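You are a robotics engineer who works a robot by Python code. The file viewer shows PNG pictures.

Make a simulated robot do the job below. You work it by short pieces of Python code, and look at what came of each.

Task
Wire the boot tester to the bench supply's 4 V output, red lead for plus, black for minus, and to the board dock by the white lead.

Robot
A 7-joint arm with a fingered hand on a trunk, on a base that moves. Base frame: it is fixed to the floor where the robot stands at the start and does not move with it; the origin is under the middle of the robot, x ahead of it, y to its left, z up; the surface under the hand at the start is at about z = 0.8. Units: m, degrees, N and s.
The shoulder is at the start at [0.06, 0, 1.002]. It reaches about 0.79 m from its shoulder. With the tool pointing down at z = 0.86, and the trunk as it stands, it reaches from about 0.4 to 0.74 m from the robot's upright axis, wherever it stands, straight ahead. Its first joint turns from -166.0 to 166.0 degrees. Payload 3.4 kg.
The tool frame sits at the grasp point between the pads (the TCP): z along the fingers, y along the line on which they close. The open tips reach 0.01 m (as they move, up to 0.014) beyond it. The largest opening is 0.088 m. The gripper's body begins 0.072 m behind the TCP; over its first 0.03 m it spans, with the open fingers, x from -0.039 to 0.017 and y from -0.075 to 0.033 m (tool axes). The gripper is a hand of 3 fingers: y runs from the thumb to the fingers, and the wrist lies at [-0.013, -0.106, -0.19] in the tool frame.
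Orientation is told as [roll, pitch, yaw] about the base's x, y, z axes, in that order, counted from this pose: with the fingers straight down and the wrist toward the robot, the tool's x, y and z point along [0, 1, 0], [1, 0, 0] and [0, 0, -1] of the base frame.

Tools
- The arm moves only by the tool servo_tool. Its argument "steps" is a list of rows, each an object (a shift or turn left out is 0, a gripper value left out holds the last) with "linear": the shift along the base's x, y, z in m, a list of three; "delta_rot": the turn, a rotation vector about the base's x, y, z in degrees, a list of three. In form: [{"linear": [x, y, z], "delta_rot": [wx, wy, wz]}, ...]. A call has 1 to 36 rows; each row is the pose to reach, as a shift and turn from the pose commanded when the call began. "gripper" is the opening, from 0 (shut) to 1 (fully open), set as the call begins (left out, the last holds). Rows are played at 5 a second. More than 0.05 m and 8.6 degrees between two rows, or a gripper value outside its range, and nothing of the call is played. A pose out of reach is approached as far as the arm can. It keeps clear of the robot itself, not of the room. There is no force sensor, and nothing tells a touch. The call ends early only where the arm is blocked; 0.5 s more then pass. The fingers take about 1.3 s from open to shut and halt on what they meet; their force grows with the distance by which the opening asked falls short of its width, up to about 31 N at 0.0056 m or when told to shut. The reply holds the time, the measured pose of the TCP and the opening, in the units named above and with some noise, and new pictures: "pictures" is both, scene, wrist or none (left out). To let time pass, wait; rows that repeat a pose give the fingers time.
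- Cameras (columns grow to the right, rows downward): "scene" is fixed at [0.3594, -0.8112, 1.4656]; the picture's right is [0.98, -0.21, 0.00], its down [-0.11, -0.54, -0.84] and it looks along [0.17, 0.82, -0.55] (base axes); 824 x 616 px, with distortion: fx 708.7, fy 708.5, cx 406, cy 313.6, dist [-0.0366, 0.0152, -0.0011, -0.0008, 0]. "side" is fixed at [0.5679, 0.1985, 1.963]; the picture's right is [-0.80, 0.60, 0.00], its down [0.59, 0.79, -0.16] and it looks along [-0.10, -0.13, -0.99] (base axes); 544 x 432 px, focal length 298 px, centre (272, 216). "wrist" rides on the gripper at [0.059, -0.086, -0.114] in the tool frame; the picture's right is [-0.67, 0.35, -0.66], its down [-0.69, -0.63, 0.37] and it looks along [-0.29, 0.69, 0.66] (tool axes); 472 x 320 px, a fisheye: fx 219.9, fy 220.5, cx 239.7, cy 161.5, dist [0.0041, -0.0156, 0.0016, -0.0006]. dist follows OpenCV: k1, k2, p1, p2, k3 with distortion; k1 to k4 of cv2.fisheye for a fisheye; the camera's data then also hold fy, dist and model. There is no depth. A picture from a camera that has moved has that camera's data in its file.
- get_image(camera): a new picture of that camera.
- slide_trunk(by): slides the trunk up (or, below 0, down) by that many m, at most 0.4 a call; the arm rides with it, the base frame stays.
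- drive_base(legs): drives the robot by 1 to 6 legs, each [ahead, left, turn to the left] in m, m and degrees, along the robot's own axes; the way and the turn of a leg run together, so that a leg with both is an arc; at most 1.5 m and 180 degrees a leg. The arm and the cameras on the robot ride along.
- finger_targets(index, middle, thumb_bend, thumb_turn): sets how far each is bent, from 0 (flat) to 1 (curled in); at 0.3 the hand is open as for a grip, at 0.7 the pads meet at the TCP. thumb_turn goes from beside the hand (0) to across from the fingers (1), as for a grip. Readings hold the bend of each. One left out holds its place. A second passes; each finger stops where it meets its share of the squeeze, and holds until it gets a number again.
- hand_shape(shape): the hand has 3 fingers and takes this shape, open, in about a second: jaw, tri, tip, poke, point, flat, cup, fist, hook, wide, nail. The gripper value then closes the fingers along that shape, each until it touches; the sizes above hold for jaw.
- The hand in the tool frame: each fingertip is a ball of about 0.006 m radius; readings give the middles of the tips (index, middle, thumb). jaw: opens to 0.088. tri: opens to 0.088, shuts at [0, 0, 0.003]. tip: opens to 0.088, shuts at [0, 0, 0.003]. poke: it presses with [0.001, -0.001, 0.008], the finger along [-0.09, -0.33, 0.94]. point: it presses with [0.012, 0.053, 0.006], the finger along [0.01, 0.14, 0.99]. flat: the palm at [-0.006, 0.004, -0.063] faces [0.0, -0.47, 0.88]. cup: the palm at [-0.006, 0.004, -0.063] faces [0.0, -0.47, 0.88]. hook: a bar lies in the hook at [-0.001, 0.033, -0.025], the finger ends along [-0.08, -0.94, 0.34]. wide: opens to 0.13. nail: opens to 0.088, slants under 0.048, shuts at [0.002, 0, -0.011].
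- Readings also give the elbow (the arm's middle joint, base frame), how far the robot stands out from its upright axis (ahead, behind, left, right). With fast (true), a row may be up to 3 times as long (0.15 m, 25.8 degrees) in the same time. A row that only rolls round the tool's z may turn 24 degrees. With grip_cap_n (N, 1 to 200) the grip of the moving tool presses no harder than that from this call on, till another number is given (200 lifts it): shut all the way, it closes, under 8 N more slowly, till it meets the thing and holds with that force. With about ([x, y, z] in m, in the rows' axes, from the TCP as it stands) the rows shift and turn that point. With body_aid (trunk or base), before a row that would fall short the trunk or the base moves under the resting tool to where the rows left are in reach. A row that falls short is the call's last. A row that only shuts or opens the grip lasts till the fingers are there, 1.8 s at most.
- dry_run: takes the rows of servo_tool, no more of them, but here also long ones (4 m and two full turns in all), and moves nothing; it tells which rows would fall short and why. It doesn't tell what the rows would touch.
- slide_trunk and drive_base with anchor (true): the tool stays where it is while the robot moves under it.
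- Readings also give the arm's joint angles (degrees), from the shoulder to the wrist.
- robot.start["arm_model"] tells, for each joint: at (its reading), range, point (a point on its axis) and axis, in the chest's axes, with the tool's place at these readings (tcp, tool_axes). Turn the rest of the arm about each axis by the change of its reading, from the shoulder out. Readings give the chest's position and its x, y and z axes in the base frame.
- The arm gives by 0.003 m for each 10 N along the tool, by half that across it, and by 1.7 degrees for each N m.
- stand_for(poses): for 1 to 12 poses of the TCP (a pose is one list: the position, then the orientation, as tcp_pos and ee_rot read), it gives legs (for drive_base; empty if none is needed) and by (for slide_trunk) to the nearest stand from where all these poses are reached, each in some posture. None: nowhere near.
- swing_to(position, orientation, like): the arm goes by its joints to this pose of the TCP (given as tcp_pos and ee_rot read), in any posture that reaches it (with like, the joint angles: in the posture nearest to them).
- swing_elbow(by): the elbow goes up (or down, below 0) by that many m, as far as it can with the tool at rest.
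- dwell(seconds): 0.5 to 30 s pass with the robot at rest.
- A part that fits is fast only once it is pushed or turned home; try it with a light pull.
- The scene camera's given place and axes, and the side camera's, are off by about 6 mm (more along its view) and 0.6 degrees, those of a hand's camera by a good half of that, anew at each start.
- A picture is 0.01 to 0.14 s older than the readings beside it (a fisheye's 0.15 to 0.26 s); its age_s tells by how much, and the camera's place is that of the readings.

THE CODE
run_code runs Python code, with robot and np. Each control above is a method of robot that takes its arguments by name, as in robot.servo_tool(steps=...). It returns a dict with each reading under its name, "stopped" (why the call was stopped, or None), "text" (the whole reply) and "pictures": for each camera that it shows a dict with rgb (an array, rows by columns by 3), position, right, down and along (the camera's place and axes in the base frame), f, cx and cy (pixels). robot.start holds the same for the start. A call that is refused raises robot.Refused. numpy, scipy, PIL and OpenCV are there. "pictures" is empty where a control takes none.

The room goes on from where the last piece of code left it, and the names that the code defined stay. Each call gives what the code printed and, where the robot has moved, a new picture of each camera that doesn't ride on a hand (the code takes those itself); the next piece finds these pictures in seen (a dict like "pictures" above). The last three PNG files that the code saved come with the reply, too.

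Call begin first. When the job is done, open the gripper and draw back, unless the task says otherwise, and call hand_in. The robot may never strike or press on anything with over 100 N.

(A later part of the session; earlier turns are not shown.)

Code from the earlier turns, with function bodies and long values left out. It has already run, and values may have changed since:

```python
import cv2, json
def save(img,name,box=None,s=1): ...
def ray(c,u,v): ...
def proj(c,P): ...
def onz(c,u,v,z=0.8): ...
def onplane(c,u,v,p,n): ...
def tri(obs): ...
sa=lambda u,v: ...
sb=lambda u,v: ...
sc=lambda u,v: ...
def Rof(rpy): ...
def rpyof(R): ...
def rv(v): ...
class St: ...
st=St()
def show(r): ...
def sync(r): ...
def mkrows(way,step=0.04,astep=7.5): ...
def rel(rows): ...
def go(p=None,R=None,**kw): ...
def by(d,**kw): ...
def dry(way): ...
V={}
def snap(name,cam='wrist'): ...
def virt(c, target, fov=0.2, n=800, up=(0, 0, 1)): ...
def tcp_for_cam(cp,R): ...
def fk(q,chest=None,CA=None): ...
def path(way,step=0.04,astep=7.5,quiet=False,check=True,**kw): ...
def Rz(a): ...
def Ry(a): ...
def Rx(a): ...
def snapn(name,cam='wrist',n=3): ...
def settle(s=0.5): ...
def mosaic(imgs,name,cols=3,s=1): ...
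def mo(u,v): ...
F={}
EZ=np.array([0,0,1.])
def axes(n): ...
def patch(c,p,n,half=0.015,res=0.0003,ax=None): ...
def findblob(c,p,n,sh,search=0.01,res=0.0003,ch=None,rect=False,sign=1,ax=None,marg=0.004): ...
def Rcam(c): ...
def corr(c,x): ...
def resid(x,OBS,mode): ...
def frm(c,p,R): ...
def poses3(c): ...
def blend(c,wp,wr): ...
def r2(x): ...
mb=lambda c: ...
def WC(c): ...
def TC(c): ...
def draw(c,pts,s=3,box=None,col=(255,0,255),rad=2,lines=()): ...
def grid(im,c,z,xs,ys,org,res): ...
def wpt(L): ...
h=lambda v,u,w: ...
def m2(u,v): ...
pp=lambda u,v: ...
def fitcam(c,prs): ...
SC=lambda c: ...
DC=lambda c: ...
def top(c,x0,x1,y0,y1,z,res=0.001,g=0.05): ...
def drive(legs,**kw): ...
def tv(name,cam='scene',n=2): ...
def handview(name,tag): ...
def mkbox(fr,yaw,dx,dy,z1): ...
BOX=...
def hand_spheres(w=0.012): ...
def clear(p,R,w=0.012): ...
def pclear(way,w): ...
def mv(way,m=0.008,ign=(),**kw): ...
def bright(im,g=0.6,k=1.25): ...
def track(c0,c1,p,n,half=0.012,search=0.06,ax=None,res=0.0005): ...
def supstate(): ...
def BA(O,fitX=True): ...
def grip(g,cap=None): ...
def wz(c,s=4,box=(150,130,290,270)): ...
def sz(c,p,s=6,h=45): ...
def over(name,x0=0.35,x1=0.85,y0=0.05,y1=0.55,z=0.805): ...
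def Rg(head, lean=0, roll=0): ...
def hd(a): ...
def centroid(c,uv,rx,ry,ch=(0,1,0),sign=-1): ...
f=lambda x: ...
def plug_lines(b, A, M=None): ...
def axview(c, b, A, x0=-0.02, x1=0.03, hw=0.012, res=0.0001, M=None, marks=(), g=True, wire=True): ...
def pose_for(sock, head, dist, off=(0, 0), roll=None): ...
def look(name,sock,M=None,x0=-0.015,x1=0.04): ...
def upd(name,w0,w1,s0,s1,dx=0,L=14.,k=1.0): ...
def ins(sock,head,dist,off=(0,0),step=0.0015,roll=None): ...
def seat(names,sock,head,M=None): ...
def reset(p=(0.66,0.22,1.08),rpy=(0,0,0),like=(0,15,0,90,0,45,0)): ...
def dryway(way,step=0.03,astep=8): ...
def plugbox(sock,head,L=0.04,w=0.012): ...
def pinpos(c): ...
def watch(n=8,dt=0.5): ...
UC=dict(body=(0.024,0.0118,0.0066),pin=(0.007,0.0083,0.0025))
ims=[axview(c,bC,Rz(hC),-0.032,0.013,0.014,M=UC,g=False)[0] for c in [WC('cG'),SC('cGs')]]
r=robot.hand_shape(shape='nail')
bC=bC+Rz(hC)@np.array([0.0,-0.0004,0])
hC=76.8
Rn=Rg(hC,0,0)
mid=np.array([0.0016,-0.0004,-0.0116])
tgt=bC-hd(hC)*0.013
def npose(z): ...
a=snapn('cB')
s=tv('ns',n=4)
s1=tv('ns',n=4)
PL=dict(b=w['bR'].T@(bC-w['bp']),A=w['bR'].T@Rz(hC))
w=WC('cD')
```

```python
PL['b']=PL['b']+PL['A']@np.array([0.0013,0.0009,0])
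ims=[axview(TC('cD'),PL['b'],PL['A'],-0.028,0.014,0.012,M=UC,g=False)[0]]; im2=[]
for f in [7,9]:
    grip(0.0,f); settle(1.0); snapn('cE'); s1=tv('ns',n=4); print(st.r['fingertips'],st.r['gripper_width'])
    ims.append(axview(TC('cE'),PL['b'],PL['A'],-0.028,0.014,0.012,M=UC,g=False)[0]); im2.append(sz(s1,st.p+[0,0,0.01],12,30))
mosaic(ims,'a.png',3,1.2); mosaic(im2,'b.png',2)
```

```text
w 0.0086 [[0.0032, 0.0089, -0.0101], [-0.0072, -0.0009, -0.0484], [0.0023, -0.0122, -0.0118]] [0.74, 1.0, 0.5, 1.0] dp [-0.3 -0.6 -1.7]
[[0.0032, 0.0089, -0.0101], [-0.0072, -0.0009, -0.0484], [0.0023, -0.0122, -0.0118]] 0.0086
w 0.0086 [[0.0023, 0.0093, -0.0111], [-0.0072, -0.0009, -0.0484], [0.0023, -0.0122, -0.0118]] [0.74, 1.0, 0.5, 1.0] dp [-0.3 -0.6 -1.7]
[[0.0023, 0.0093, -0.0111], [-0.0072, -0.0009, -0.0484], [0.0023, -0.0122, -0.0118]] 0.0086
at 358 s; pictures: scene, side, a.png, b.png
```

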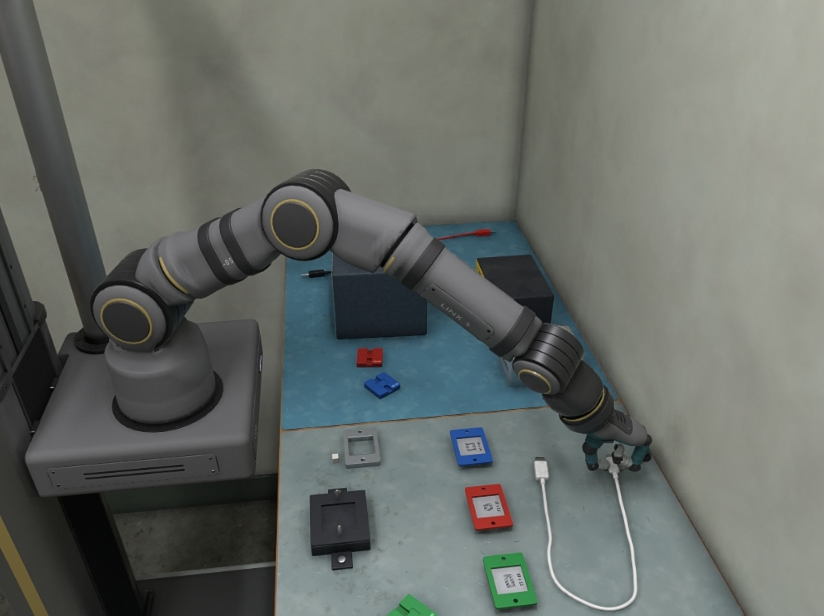

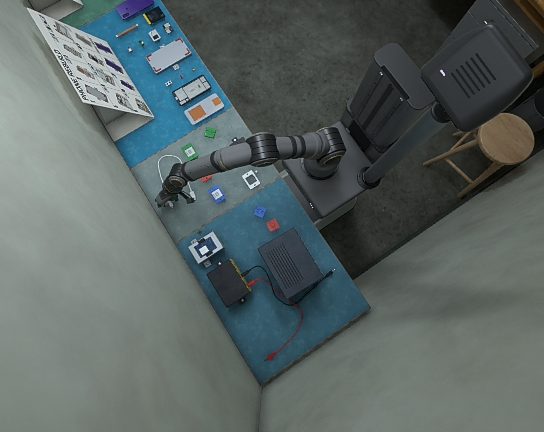

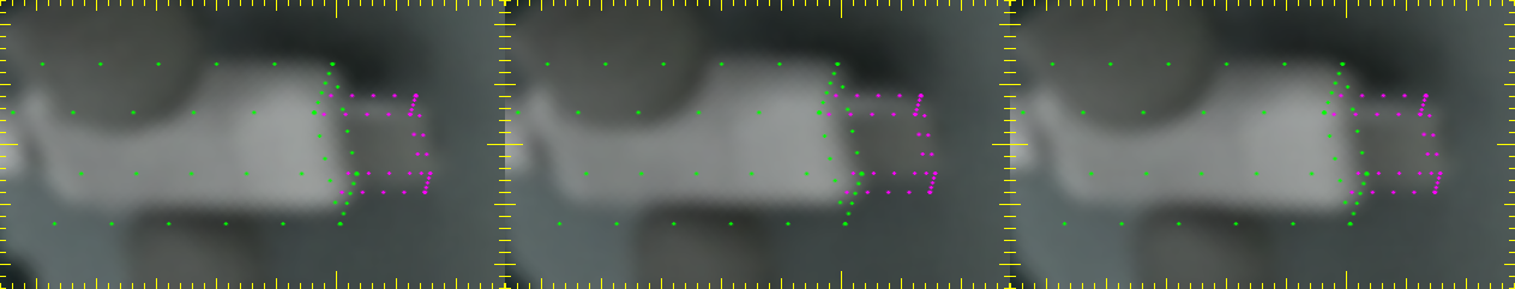

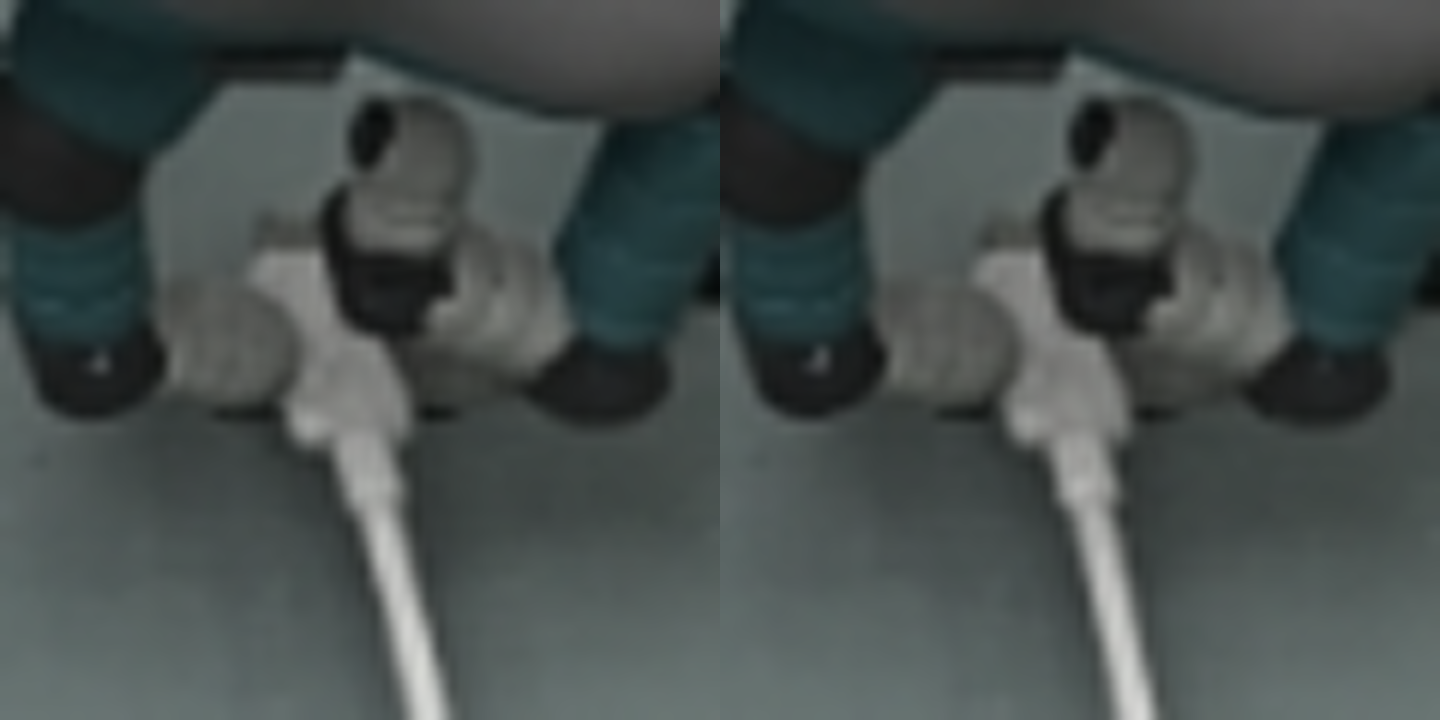

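```python
_hs=hand_spheres
def hand_spheres(w=0.012):
    if st.r.get('shape')!='nail' or w>0.05: return _hs(w)
    o=(w-0.010)/2; S_=[]
    def seg(a,b,r,n=4):
        for t in np.linspace(0,1,n): S_.append(list(np.array(a)*(1-t)+np.array(b)*t)+[r])
    seg([0.002,0.011+o,-0.011],[0.003,0.026+o,-0.012],0.0063,3);seg([0.003,0.026+o,-0.012],[0.007,0.041+o*.7,-0.026],0.007);seg([0.007,0.041+o*.7,-0.026],[0.012,0.028,-0.068],0.008,5)
    seg([-0.007,0.0,-0.045],[-0.007,0.008,-0.025],0.007,3);seg([-0.007,0.008,-0.025],[-0.007,0.03,-0.023],0.007,3);seg([-0.007,0.03,-0.023],[-0.006,0.028,-0.068],0.008)
    seg([0.002,-0.012-o,-0.011],[0.002,-0.03-o,-0.013],0.0067,3);seg([0.002,-0.03-o,-0.013],[0.001,-0.038-o*.5,-0.043],0.009);seg([0.001,-0.038-o*.5,-0.043],[-0.005,-0.024,-0.08],0.013)
    return np.vstack([np.array(S_),_hs(w)[-16:]])
print(st.r['shape'])
mv([([0.745,-0.22,0.85],None),([0.75,-0.14,0.885],Rg(70,0))],step=0.012,astep=4,m=0.004); settle(); snapn('cF'); print(st.r['fingertips'])
mv([([0.70,-0.07,0.90],Rg(45,0))],step=0.012,astep=4); settle(); snapn('cG'); print(st.r['fingertips'])
mosaic([axview(TC(k),PL['b'],PL['A'],-0.028,0.014,0.012,M=UC,g=False)[0] for k in ['cF','cG']],'a.png',2,1.6)
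```

```text
nail
t 361.1 p [0.749, -0.1407, 0.884] rot [0.2, -0.2, -20.1] w 0.0086 q [-11.0, 41.9, -31.0, 78.9, 30.9, 28.6, -12.6] stop None
[[0.0023, 0.0093, -0.0111], [-0.0072, -0.0009, -0.0484], [0.0023, -0.0122, -0.0118]]
t 363.8 p [0.6992, -0.0716, 0.8998] rot [0.1, 0.1, -45.1] w 0.0086 q [-47.1, 43.2, -60.6, 92.6, 20.1, 34.6, 32.1] stop None
[[0.0023, 0.0093, -0.0111], [-0.0072, -0.0009, -0.0484], [0.0023, -0.0122, -0.0118]]
at 365 s; pictures: scene, side, a.png
```

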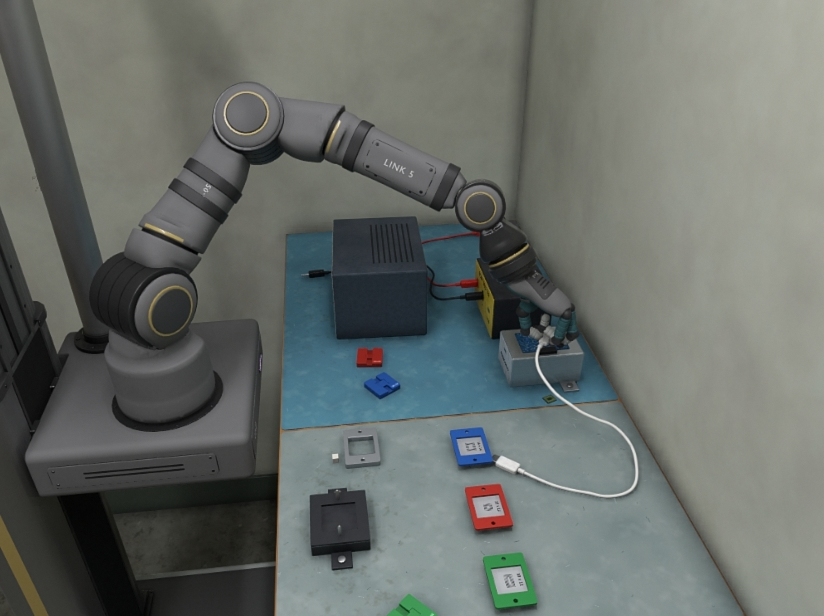

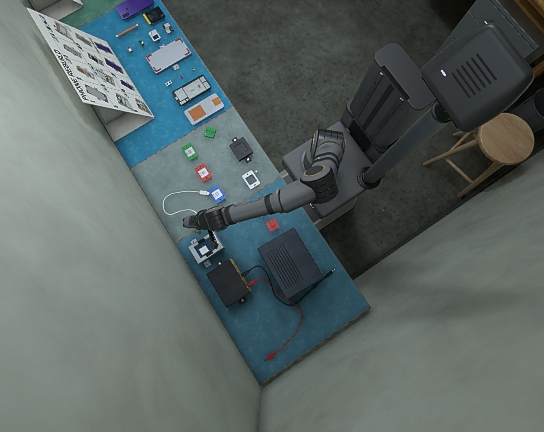

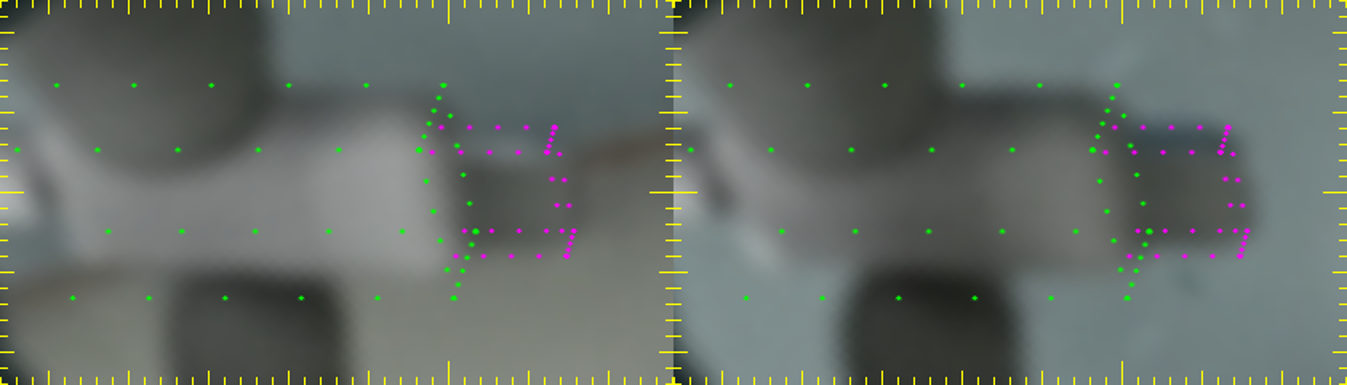

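```python
s=tv('s5',n=3)
mosaic([top(SC('S0'),0.5,0.83,-0.42,0.03,0.806,0.0006),top(s,0.5,0.83,-0.42,0.03,0.806,0.0006)],'a.png',2)
print(track(SC('S0'),s,[0.574,-0.152,0.812],'z',half=0.02,search=0.02))
```

```text
(array([-0.,  0., -0.]), 0.9996232390403748)
at 365 s; pictures: a.png
```

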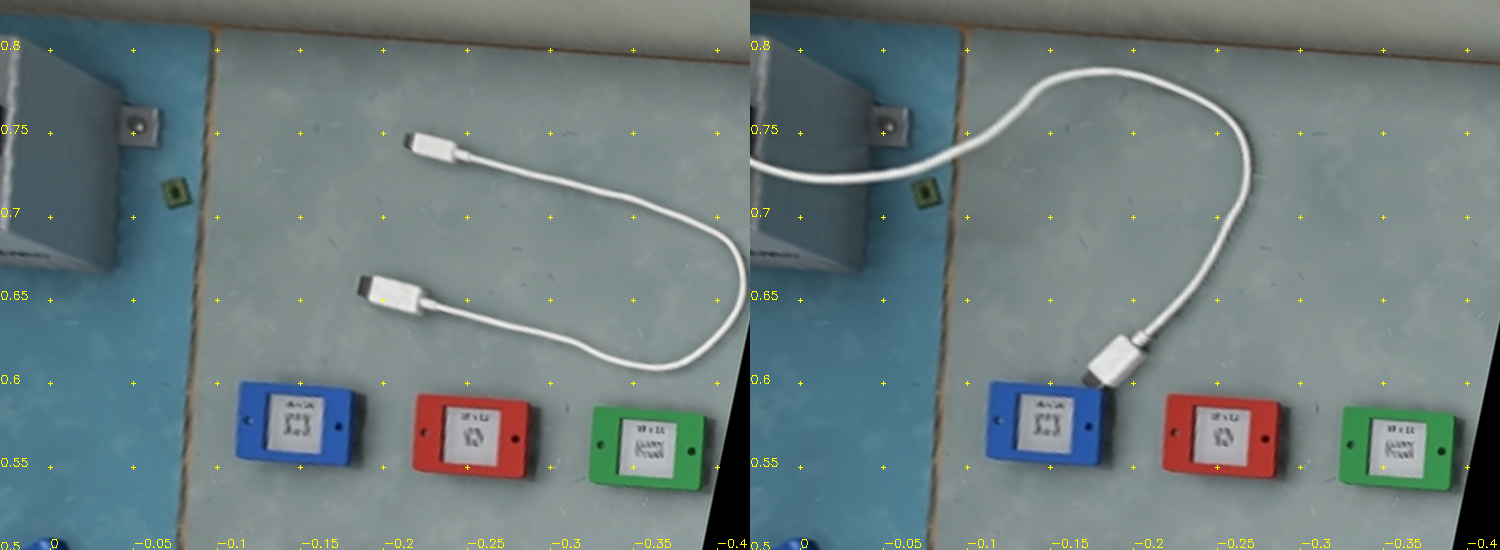

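```python
BOX['dock']=mkbox([0.667,-0.036],-4.0,0.114,0.076,0.866)
PL['b']=PL['b']+PL['A']@np.array([0.0003,0,0])
HD=-4.0
p,R=pose_for(F['dock']['p'],HD,0.018); print(p,rpyof(R),clear(p,R,0.009),clear(*pose_for(F['dock']['p'],HD,0.0),0.009))
mv([([0.655,-0.03,0.89],Rg(22,0)),([0.632,0.005,0.87],Rg(0,0)),(p,R)],step=0.01,astep=3,m=0.005); settle(); print(st.r['fingertips'],st.r['elbow'])
ims=look('u1',F['dock']['p'],M=UC,x0=-0.022,x1=0.028)
mosaic(ims,'a.png',2,1.55); mosaic([V['u1']['rgb'],sz(SC('u1s'),st.p,4,40)],'b.png',2,1.6)
```

```text
[0.6357 0.0056 0.8327] [  0.2407  -0.1269 -94.0465] {'supply': np.float64(0.04996324346242142), 'tester': np.float64(0.04798782086969951), 'dock': np.float64(0.018220973997251592), 'redT': np.float64(0.1266747624649617), 'blkT': np.float64(0.10185783547541069), 'table': np.float64(0.03660429275298993), 'wallL': np.float64(0.36167955021360587), 'wallB': np.float64(0.10629831583421567)} {'supply': np.float64(0.06193605721027295), 'tester': np.float64(0.04034240648073814), 'dock': np.float64(0.0006598290804048692), 'redT': np.float64(0.13067137984690924), 'blkT': np.float64(0.10662991512555808), 'table': np.float64(0.03660429275298993), 'wallL': np.float64(0.3617423819390799), 'wallB': np.float64(0.08829842549637551)}
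t 369.2 p [0.6352, 0.0064, 0.8331] rot [0.0, 0.1, -93.8] w 0.0078 q [-61.6, 66.0, -69.9, 85.9, 24.7, 67.3, 87.5] stop None
[[0.0037, 0.0095, -0.0114], [-0.0072, -0.0009, -0.0484], [0.0028, -0.0129, -0.0112]] [0.3317, 0.183, 1.0985]
base rel socket (plug axes, mm) [-18.25   0.15   0.22] ups [-0.    0.78 -0.62] [0.  0.6 0.8]
at 370 s; pictures: scene, side, a.png, b.png
```

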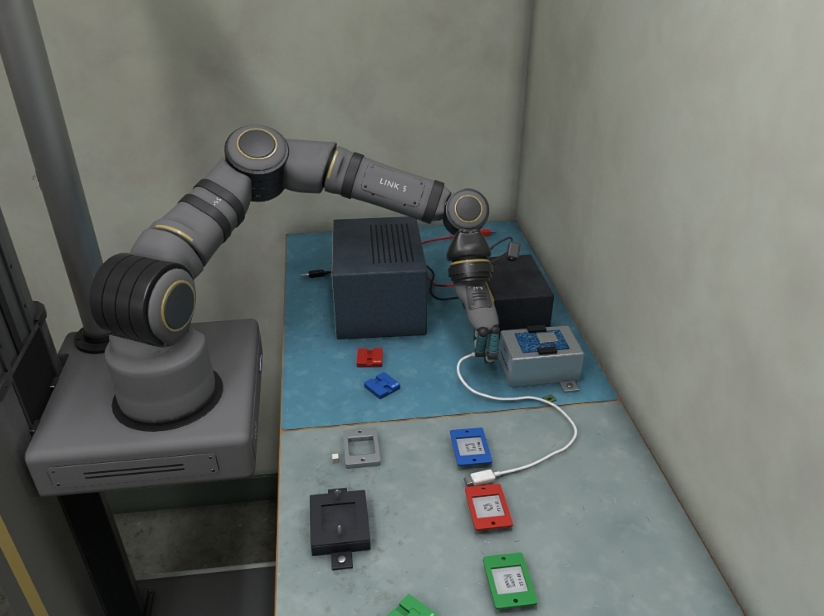

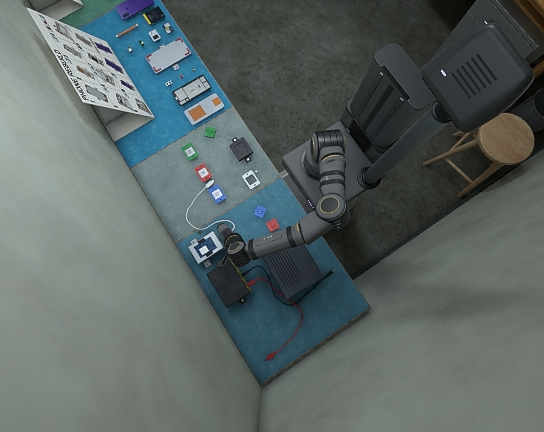

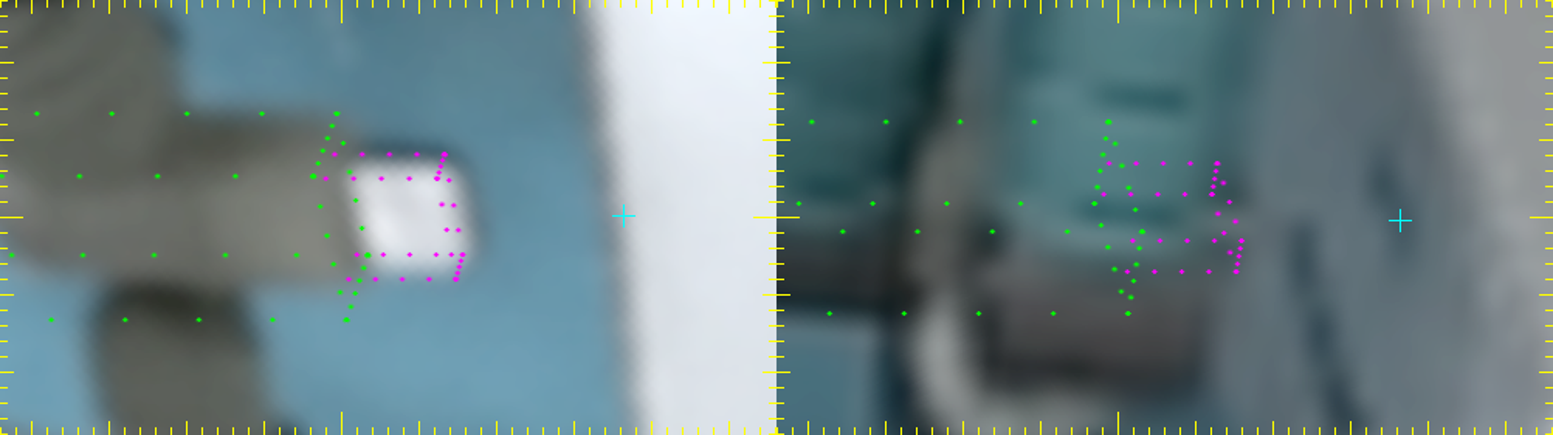

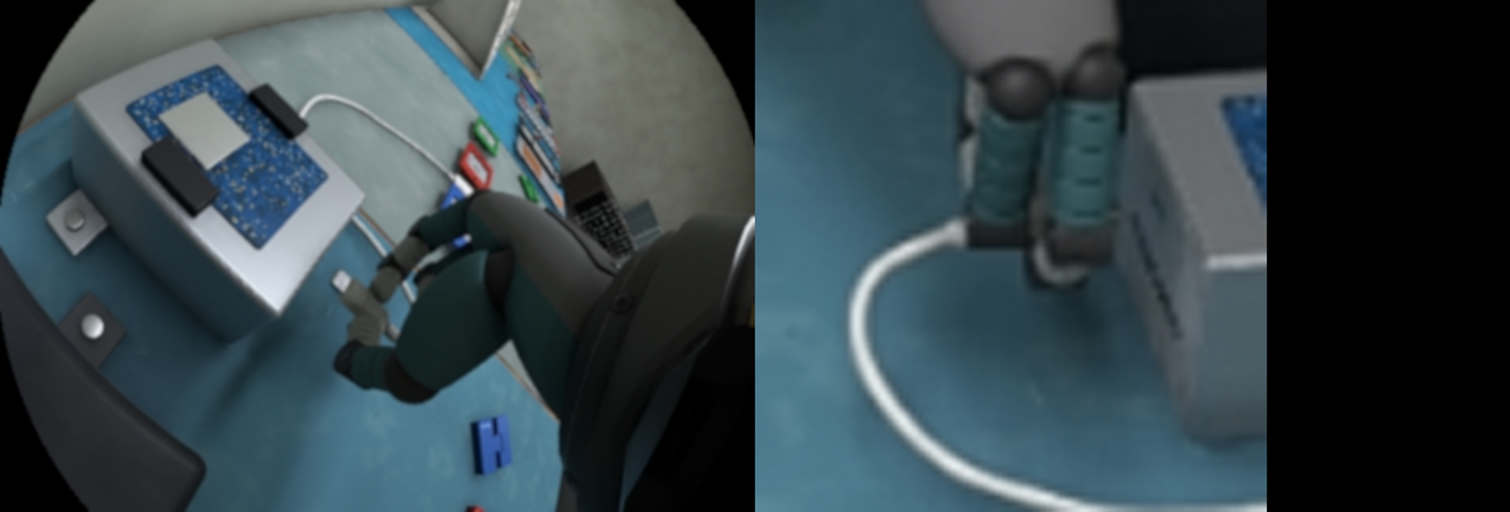

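```python
s=SC('u1s'); d=tv('d5','side',6)
mosaic([top(SC('sfine'),0.52,0.78,-0.30,0.03,0.803,0.0005),top(s,0.52,0.78,-0.30,0.03,0.803,0.0005)],'a.png',2)
save(top(d,0.52,0.78,-0.30,0.03,0.803,0.0005),'b.png')
for n,p in dict(blue=[0.574,-0.152,0.812],red=[0.568,-0.255,0.812]).items(): print(n,track(SC('S0'),s,p,'z',half=0.018,search=0.02))
```

```text
blue (array([-0.0005, -0.0005, -0.    ]), 0.9549229741096497)
red (array([-0.,  0., -0.]), 0.9998194575309753)
at 370 s; pictures: a.png, b.png
```

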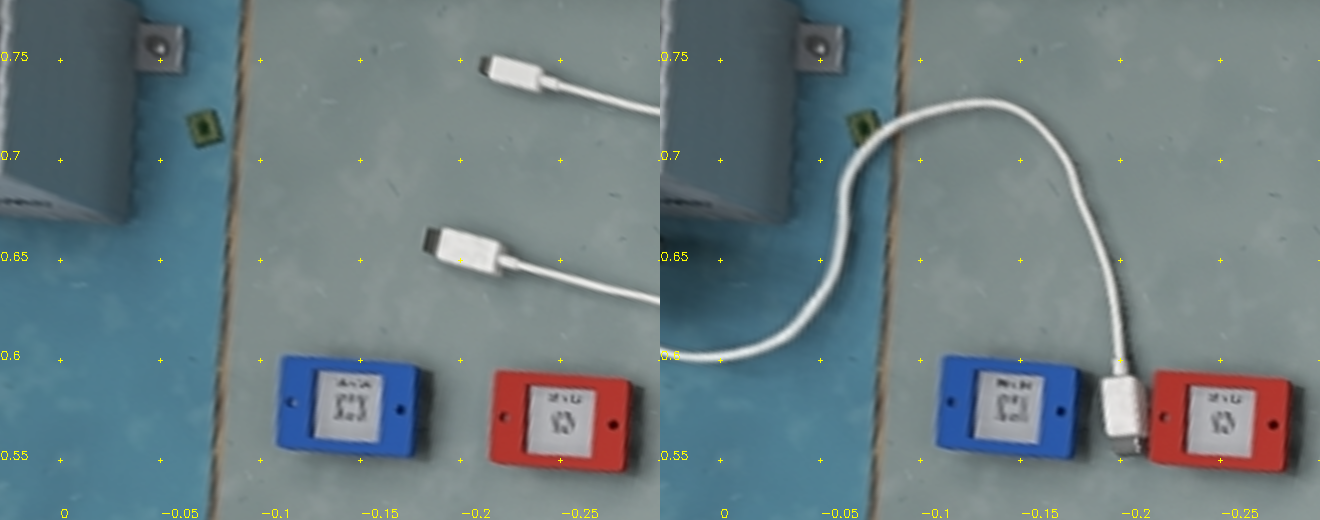

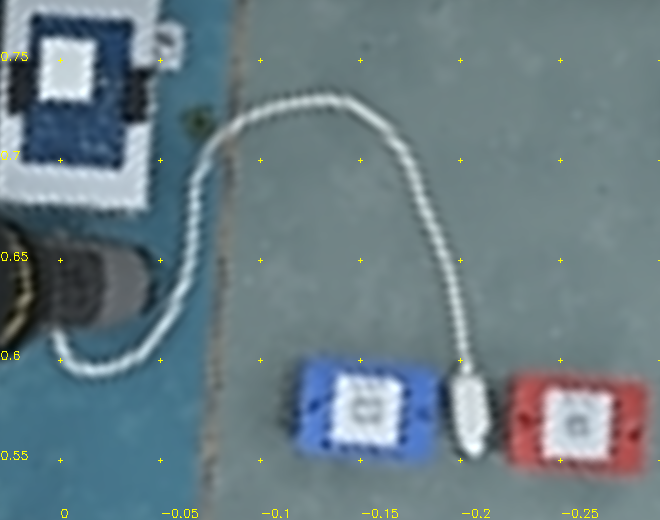

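```python
p,R=pose_for(F['dock']['p']+np.array([-0.05,0.0,0.003]),-38,0.0)
mv([(p,R)],step=0.008,astep=3); settle(); print(st.r['fingertips'],st.r['elbow'])
ims=look('u2',F['dock']['p'],M=UC,x0=-0.022,x1=0.018)
p,R=pose_for(F['dock']['p']+np.array([-0.06,-0.005,0.003]),-50,0.0)
mv([(p,R)],step=0.008,astep=3); settle(); print(st.r['fingertips'],st.r['elbow'])
ims+=look('u3',F['dock']['p'],M=UC,x0=-0.022,x1=0.018)
mosaic(ims,'a.png',2,1.8)
```

```text
t 372.6 p [0.6055, 0.0139, 0.8361] rot [0.4, 0.0, -128.0] w 0.0078 q [-55.1, 70.5, -71.0, 75.3, 31.1, 91.5, 113.4] stop None
[[0.0037, 0.0095, -0.0114], [-0.0072, -0.0009, -0.0484], [0.0028, -0.0129, -0.0112]] [0.3583, 0.1685, 1.0766]
base rel socket (plug axes, mm) [-39.96 -31.24   3.37] ups [-0.    0.78 -0.62] [0.   0.61 0.79]
t 374.3 p [0.5976, 0.0113, 0.8349] rot [0.4, -0.1, -140.1] w 0.0078 q [-51.5, 71.1, -70.5, 72.5, 34.1, 97.9, 122.4] stop None
[[0.0037, 0.0095, -0.0114], [-0.0072, -0.0009, -0.0484], [0.0028, -0.0129, -0.0112]] [0.3728, 0.1608, 1.0749]
base rel socket (plug axes, mm) [-35.29 -49.66   2.7 ] ups [ 0.    0.78 -0.62] [-0.    0.66  0.75]
at 375 s; pictures: scene, side, a.png
```

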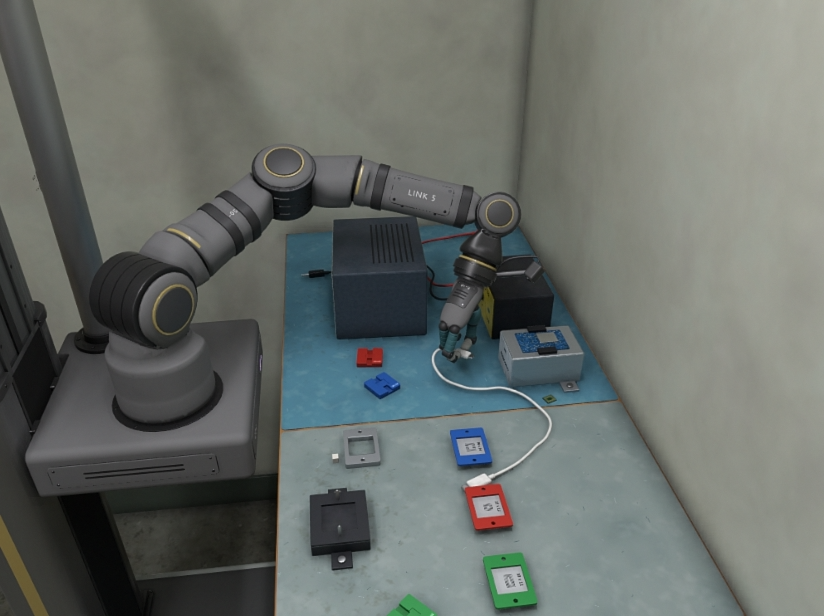

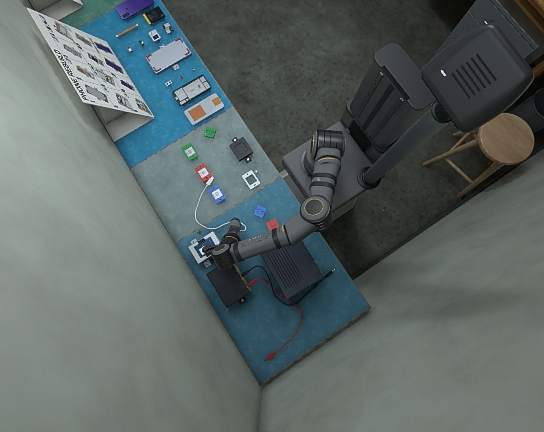

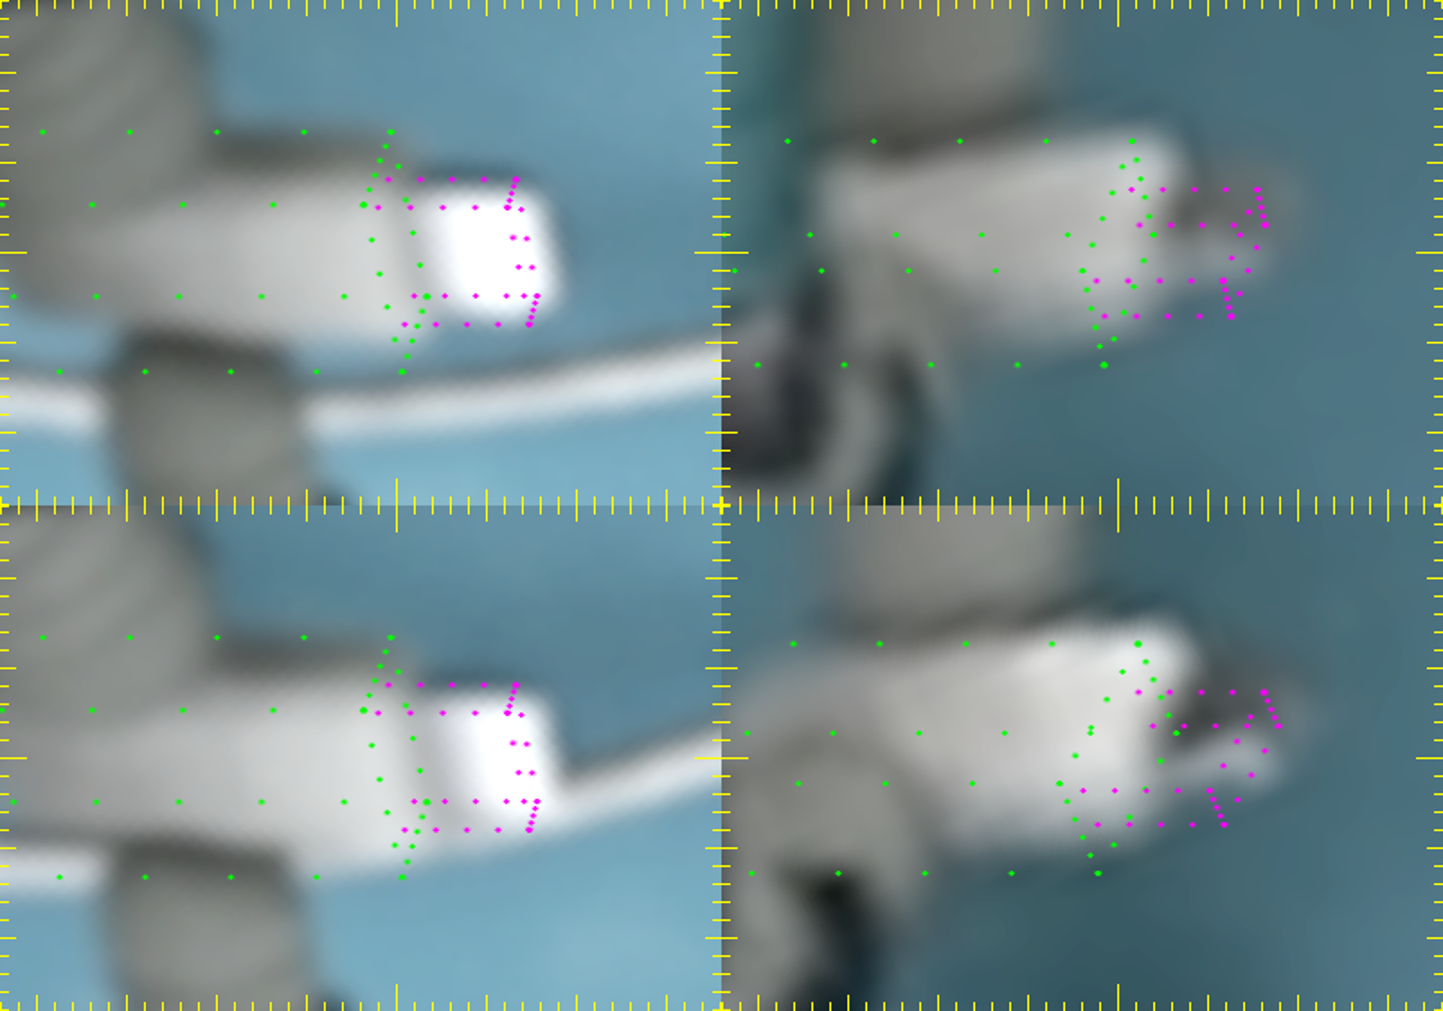

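```python
upd('u3',0.6,0.35,1.0,2.6,1.0)
ims=[]
for i,(d,h_) in enumerate([([-0.05,0,0],-45),([-0.04,0.0,0],-28)]):
    p,R=pose_for(F['dock']['p']+np.array(d),h_,0.0)
    mv([(p,R)],step=0.006,astep=3); settle(); print(st.r['fingertips'])
    ims+=look('u%d'%(4+i),F['dock']['p'],M=UC,x0=-0.022,x1=0.018)
mosaic(ims,'a.png',2,1.8)
```

```text
tip shift [1.89 1.8 ] yaw,pitch-up [3.3 5.8] b [ 0.0174 -0.0018 -0.0103] axis [ 0.9936 -0.0585 -0.0968]
t 375.9 p [0.6061, 0.0158, 0.8344] rot [-5.4, -0.2, -138.6] w 0.0078 q [-46.0, 71.7, -67.8, 65.5, 34.6, 102.6, 119.6] stop None
[[0.0037, 0.0095, -0.0114], [-0.0072, -0.0009, -0.0484], [0.0028, -0.0129, -0.0112]]
base rel socket (plug axes, mm) [-35.35 -36.01   0.48] ups [ 0.    0.78 -0.63] [-0.    0.64  0.77]
t 378.0 p [0.6132, 0.0133, 0.8338] rot [-5.6, -0.2, -121.4] w 0.0078 q [-51.3, 70.9, -69.2, 70.7, 30.1, 93.2, 105.4] stop None
[[0.0037, 0.0095, -0.0114], [-0.0072, -0.0009, -0.0484], [0.0028, -0.0129, -0.0112]]
base rel socket (plug axes, mm) [-35.78 -18.5   -0.17] ups [-0.    0.78 -0.63] [-0.    0.59  0.8 ]
at 378 s; pictures: scene, side, a.png
```

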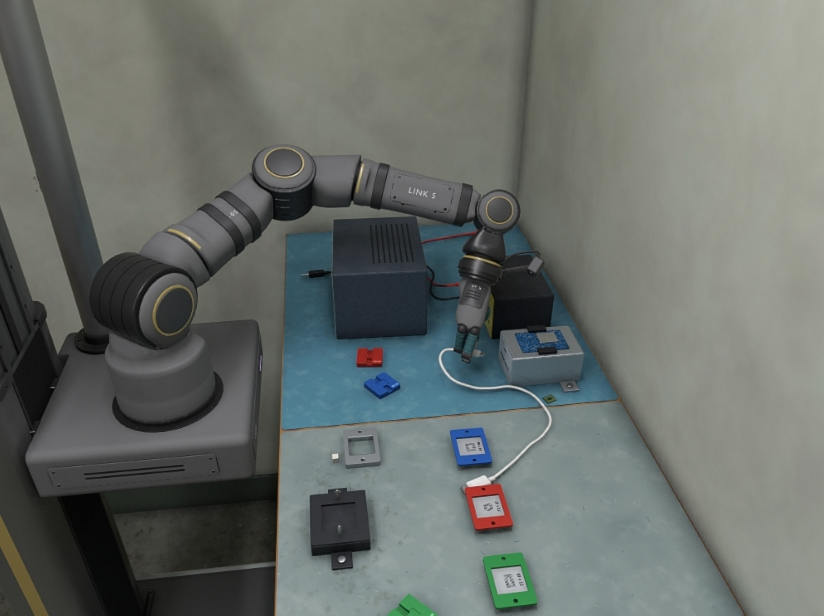

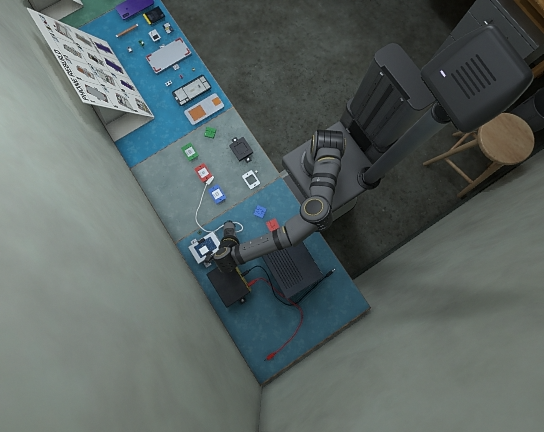

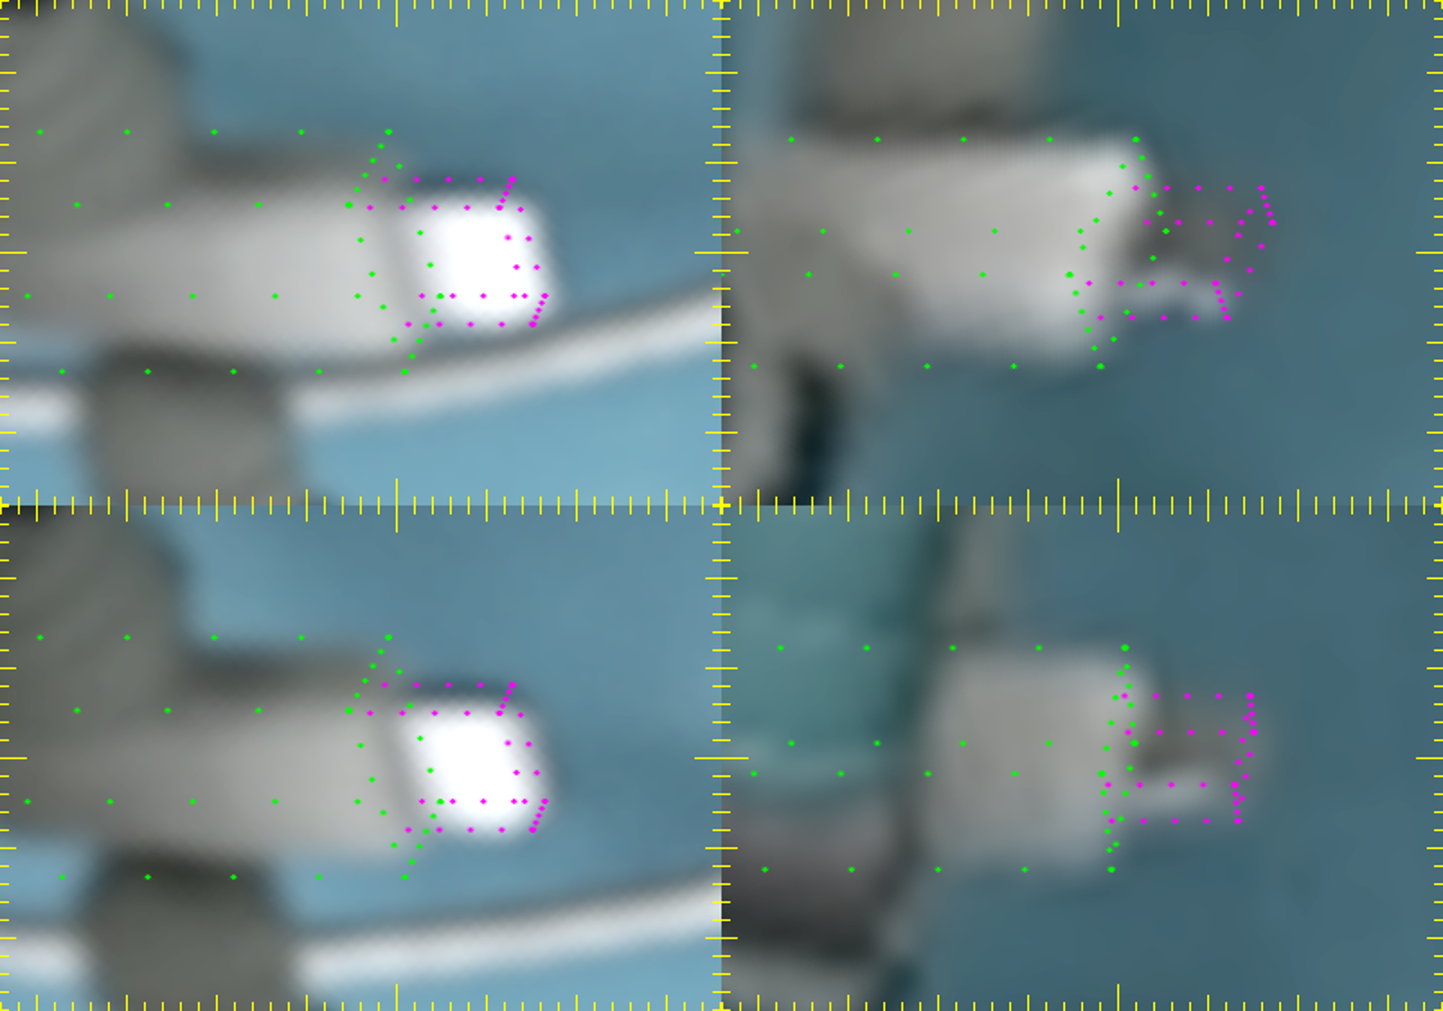

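```python
p,R=pose_for(F['dock']['p'],HD,0.014); print(clear(p,R,0.009)['dock'],clear(*pose_for(F['dock']['p'],HD,0.0),0.009)['dock'])
p1,_=pose_for(F['dock']['p'],HD,0.026)
mv([(p1,R),(p,R)],step=0.004,astep=3,m=0.005); settle(); print(st.r['fingertips'])
ims=look('u6',F['dock']['p'],M=UC,x0=-0.022,x1=0.022)
im=np.ascontiguousarray(patch(WC('u6'),F['dock']['p']+hd(HD)*0.045+EZ*0.022,None,(0.055,0.065),0.0002,ax=(-Rz(HD)[:,1],-hd(HD))))
for k in range(0,700,50): cv2.line(im,(0,k),(im.shape[1],k),(255,0,255),1) if k in(500,550) else None
cv2.line(im,(275,0),(275,650),(255,0,255),1)
mosaic(ims,'a.png',2,1.7); save(im,'b.png')
```

```text
0.013936685084794556 0.0013860519923072356
t 381.3 p [0.6381, 0.0062, 0.8352] rot [-5.7, -0.4, -97.3] w 0.008 q [-55.4, 68.2, -68.2, 76.3, 24.1, 77.4, 87.9] stop None
[[0.0022, 0.0092, -0.0106], [-0.0072, -0.0009, -0.0484], [0.0041, -0.0123, -0.0106]]
base rel socket (plug axes, mm) [-14.01  -0.03   0.37] ups [-0.    0.78 -0.63] [0.  0.6 0.8]
at 382 s; pictures: scene, side, a.png, b.png
```

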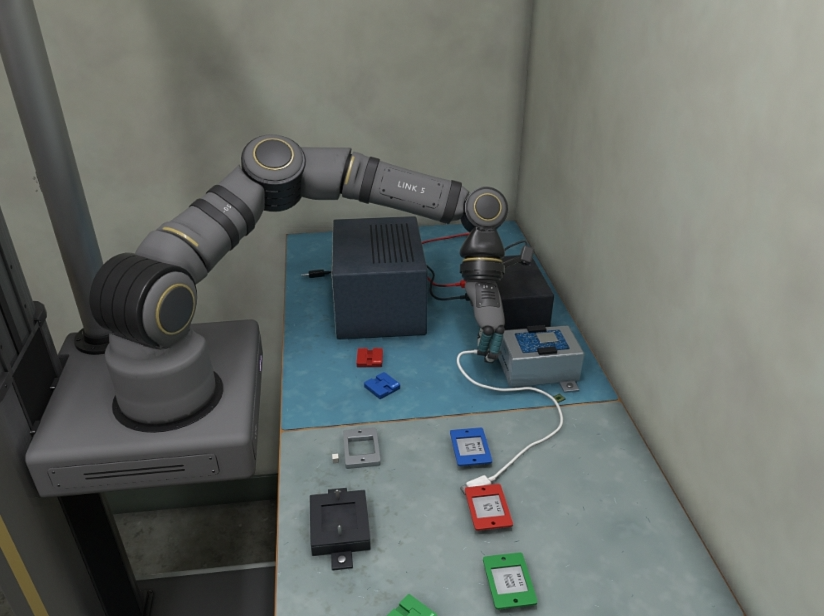

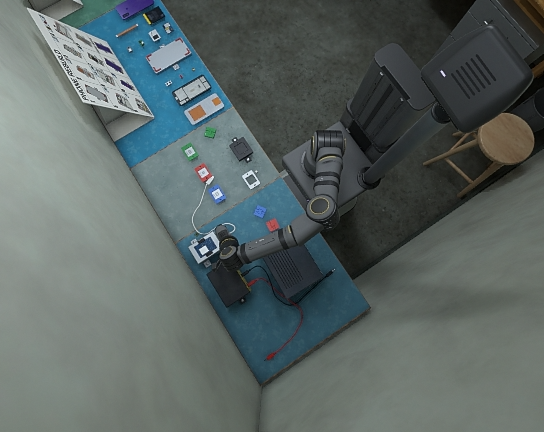

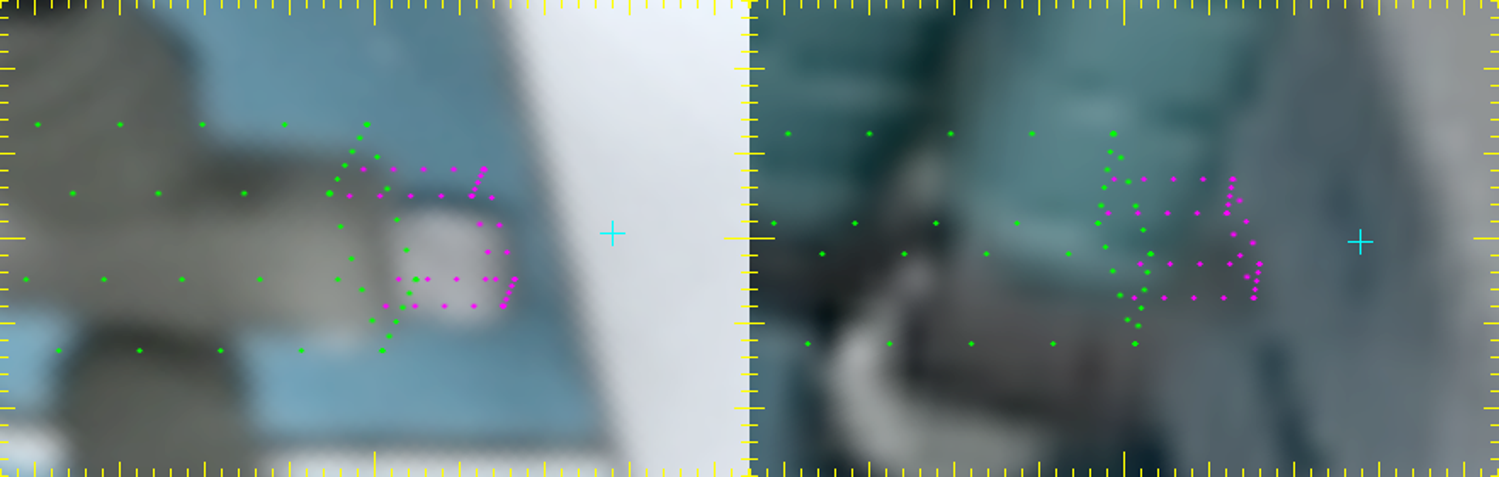

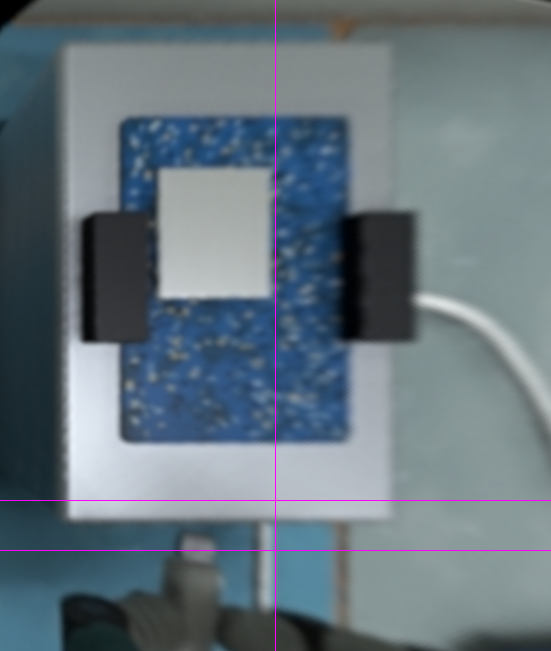

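```python
s=SC('u6s')
mosaic([top(SC('sfine'),0.68,0.78,-0.12,-0.02,0.802,0.00016,0.01),top(s,0.68,0.78,-0.12,-0.02,0.802,0.00016,0.01)],'a.png',2)
save(top(tv('d6','side',6),0.52,0.78,-0.30,0.03,0.803,0.0005),'b.png')
```

```text
at 382 s; pictures: a.png, b.png
```

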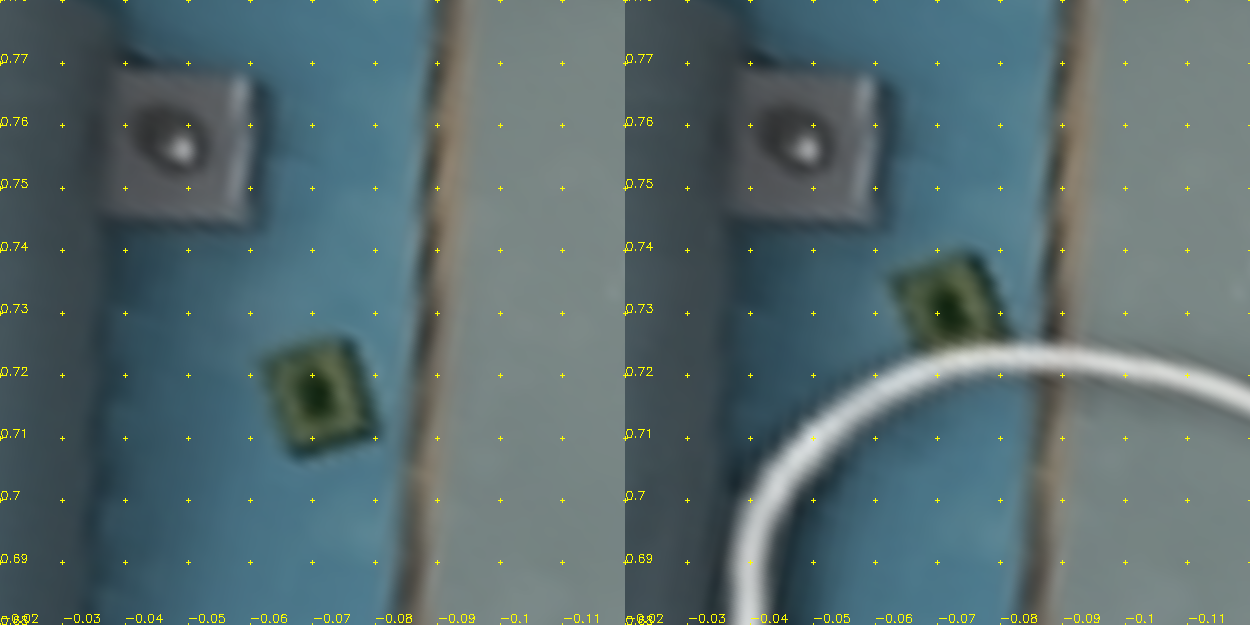

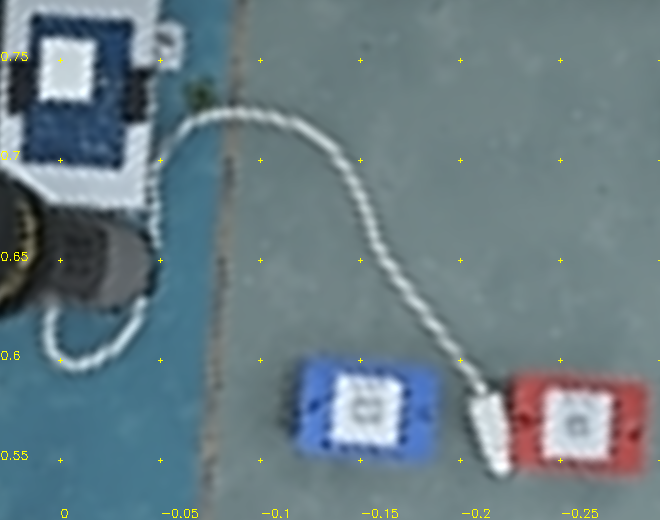

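```python
upd('u6',-0.8,-1.45,-0.62,-1.1,0.0)
off=(0.0,-0.0002)
ins(F['dock']['p'],HD,0.0125,off)
ims=look('u7',F['dock']['p'],M=UC,x0=-0.026,x1=0.018)
mosaic(ims,'a.png',2,1.7)
```

```text
tip shift [-1.85  0.01] yaw,pitch-up [-3.4  0.1] b [ 0.0175 -0.0008 -0.0103] axis [ 0.9952  0.0001 -0.0978]
dist 0.0125 dev mm [-1.  -0.1  0.1] rot [-0.  -0.   0.2] [[0.0022, 0.0092, -0.0106], [-0.0072, -0.0009, -0.0484], [0.0034, -0.0123, -0.0111]] 0.0079
base rel socket (plug axes, mm) [-13.09  -0.13  -0.25] ups [ 0.    0.76 -0.64] [-0.   0.6  0.8]
at 384 s; pictures: scene, side, a.png
```

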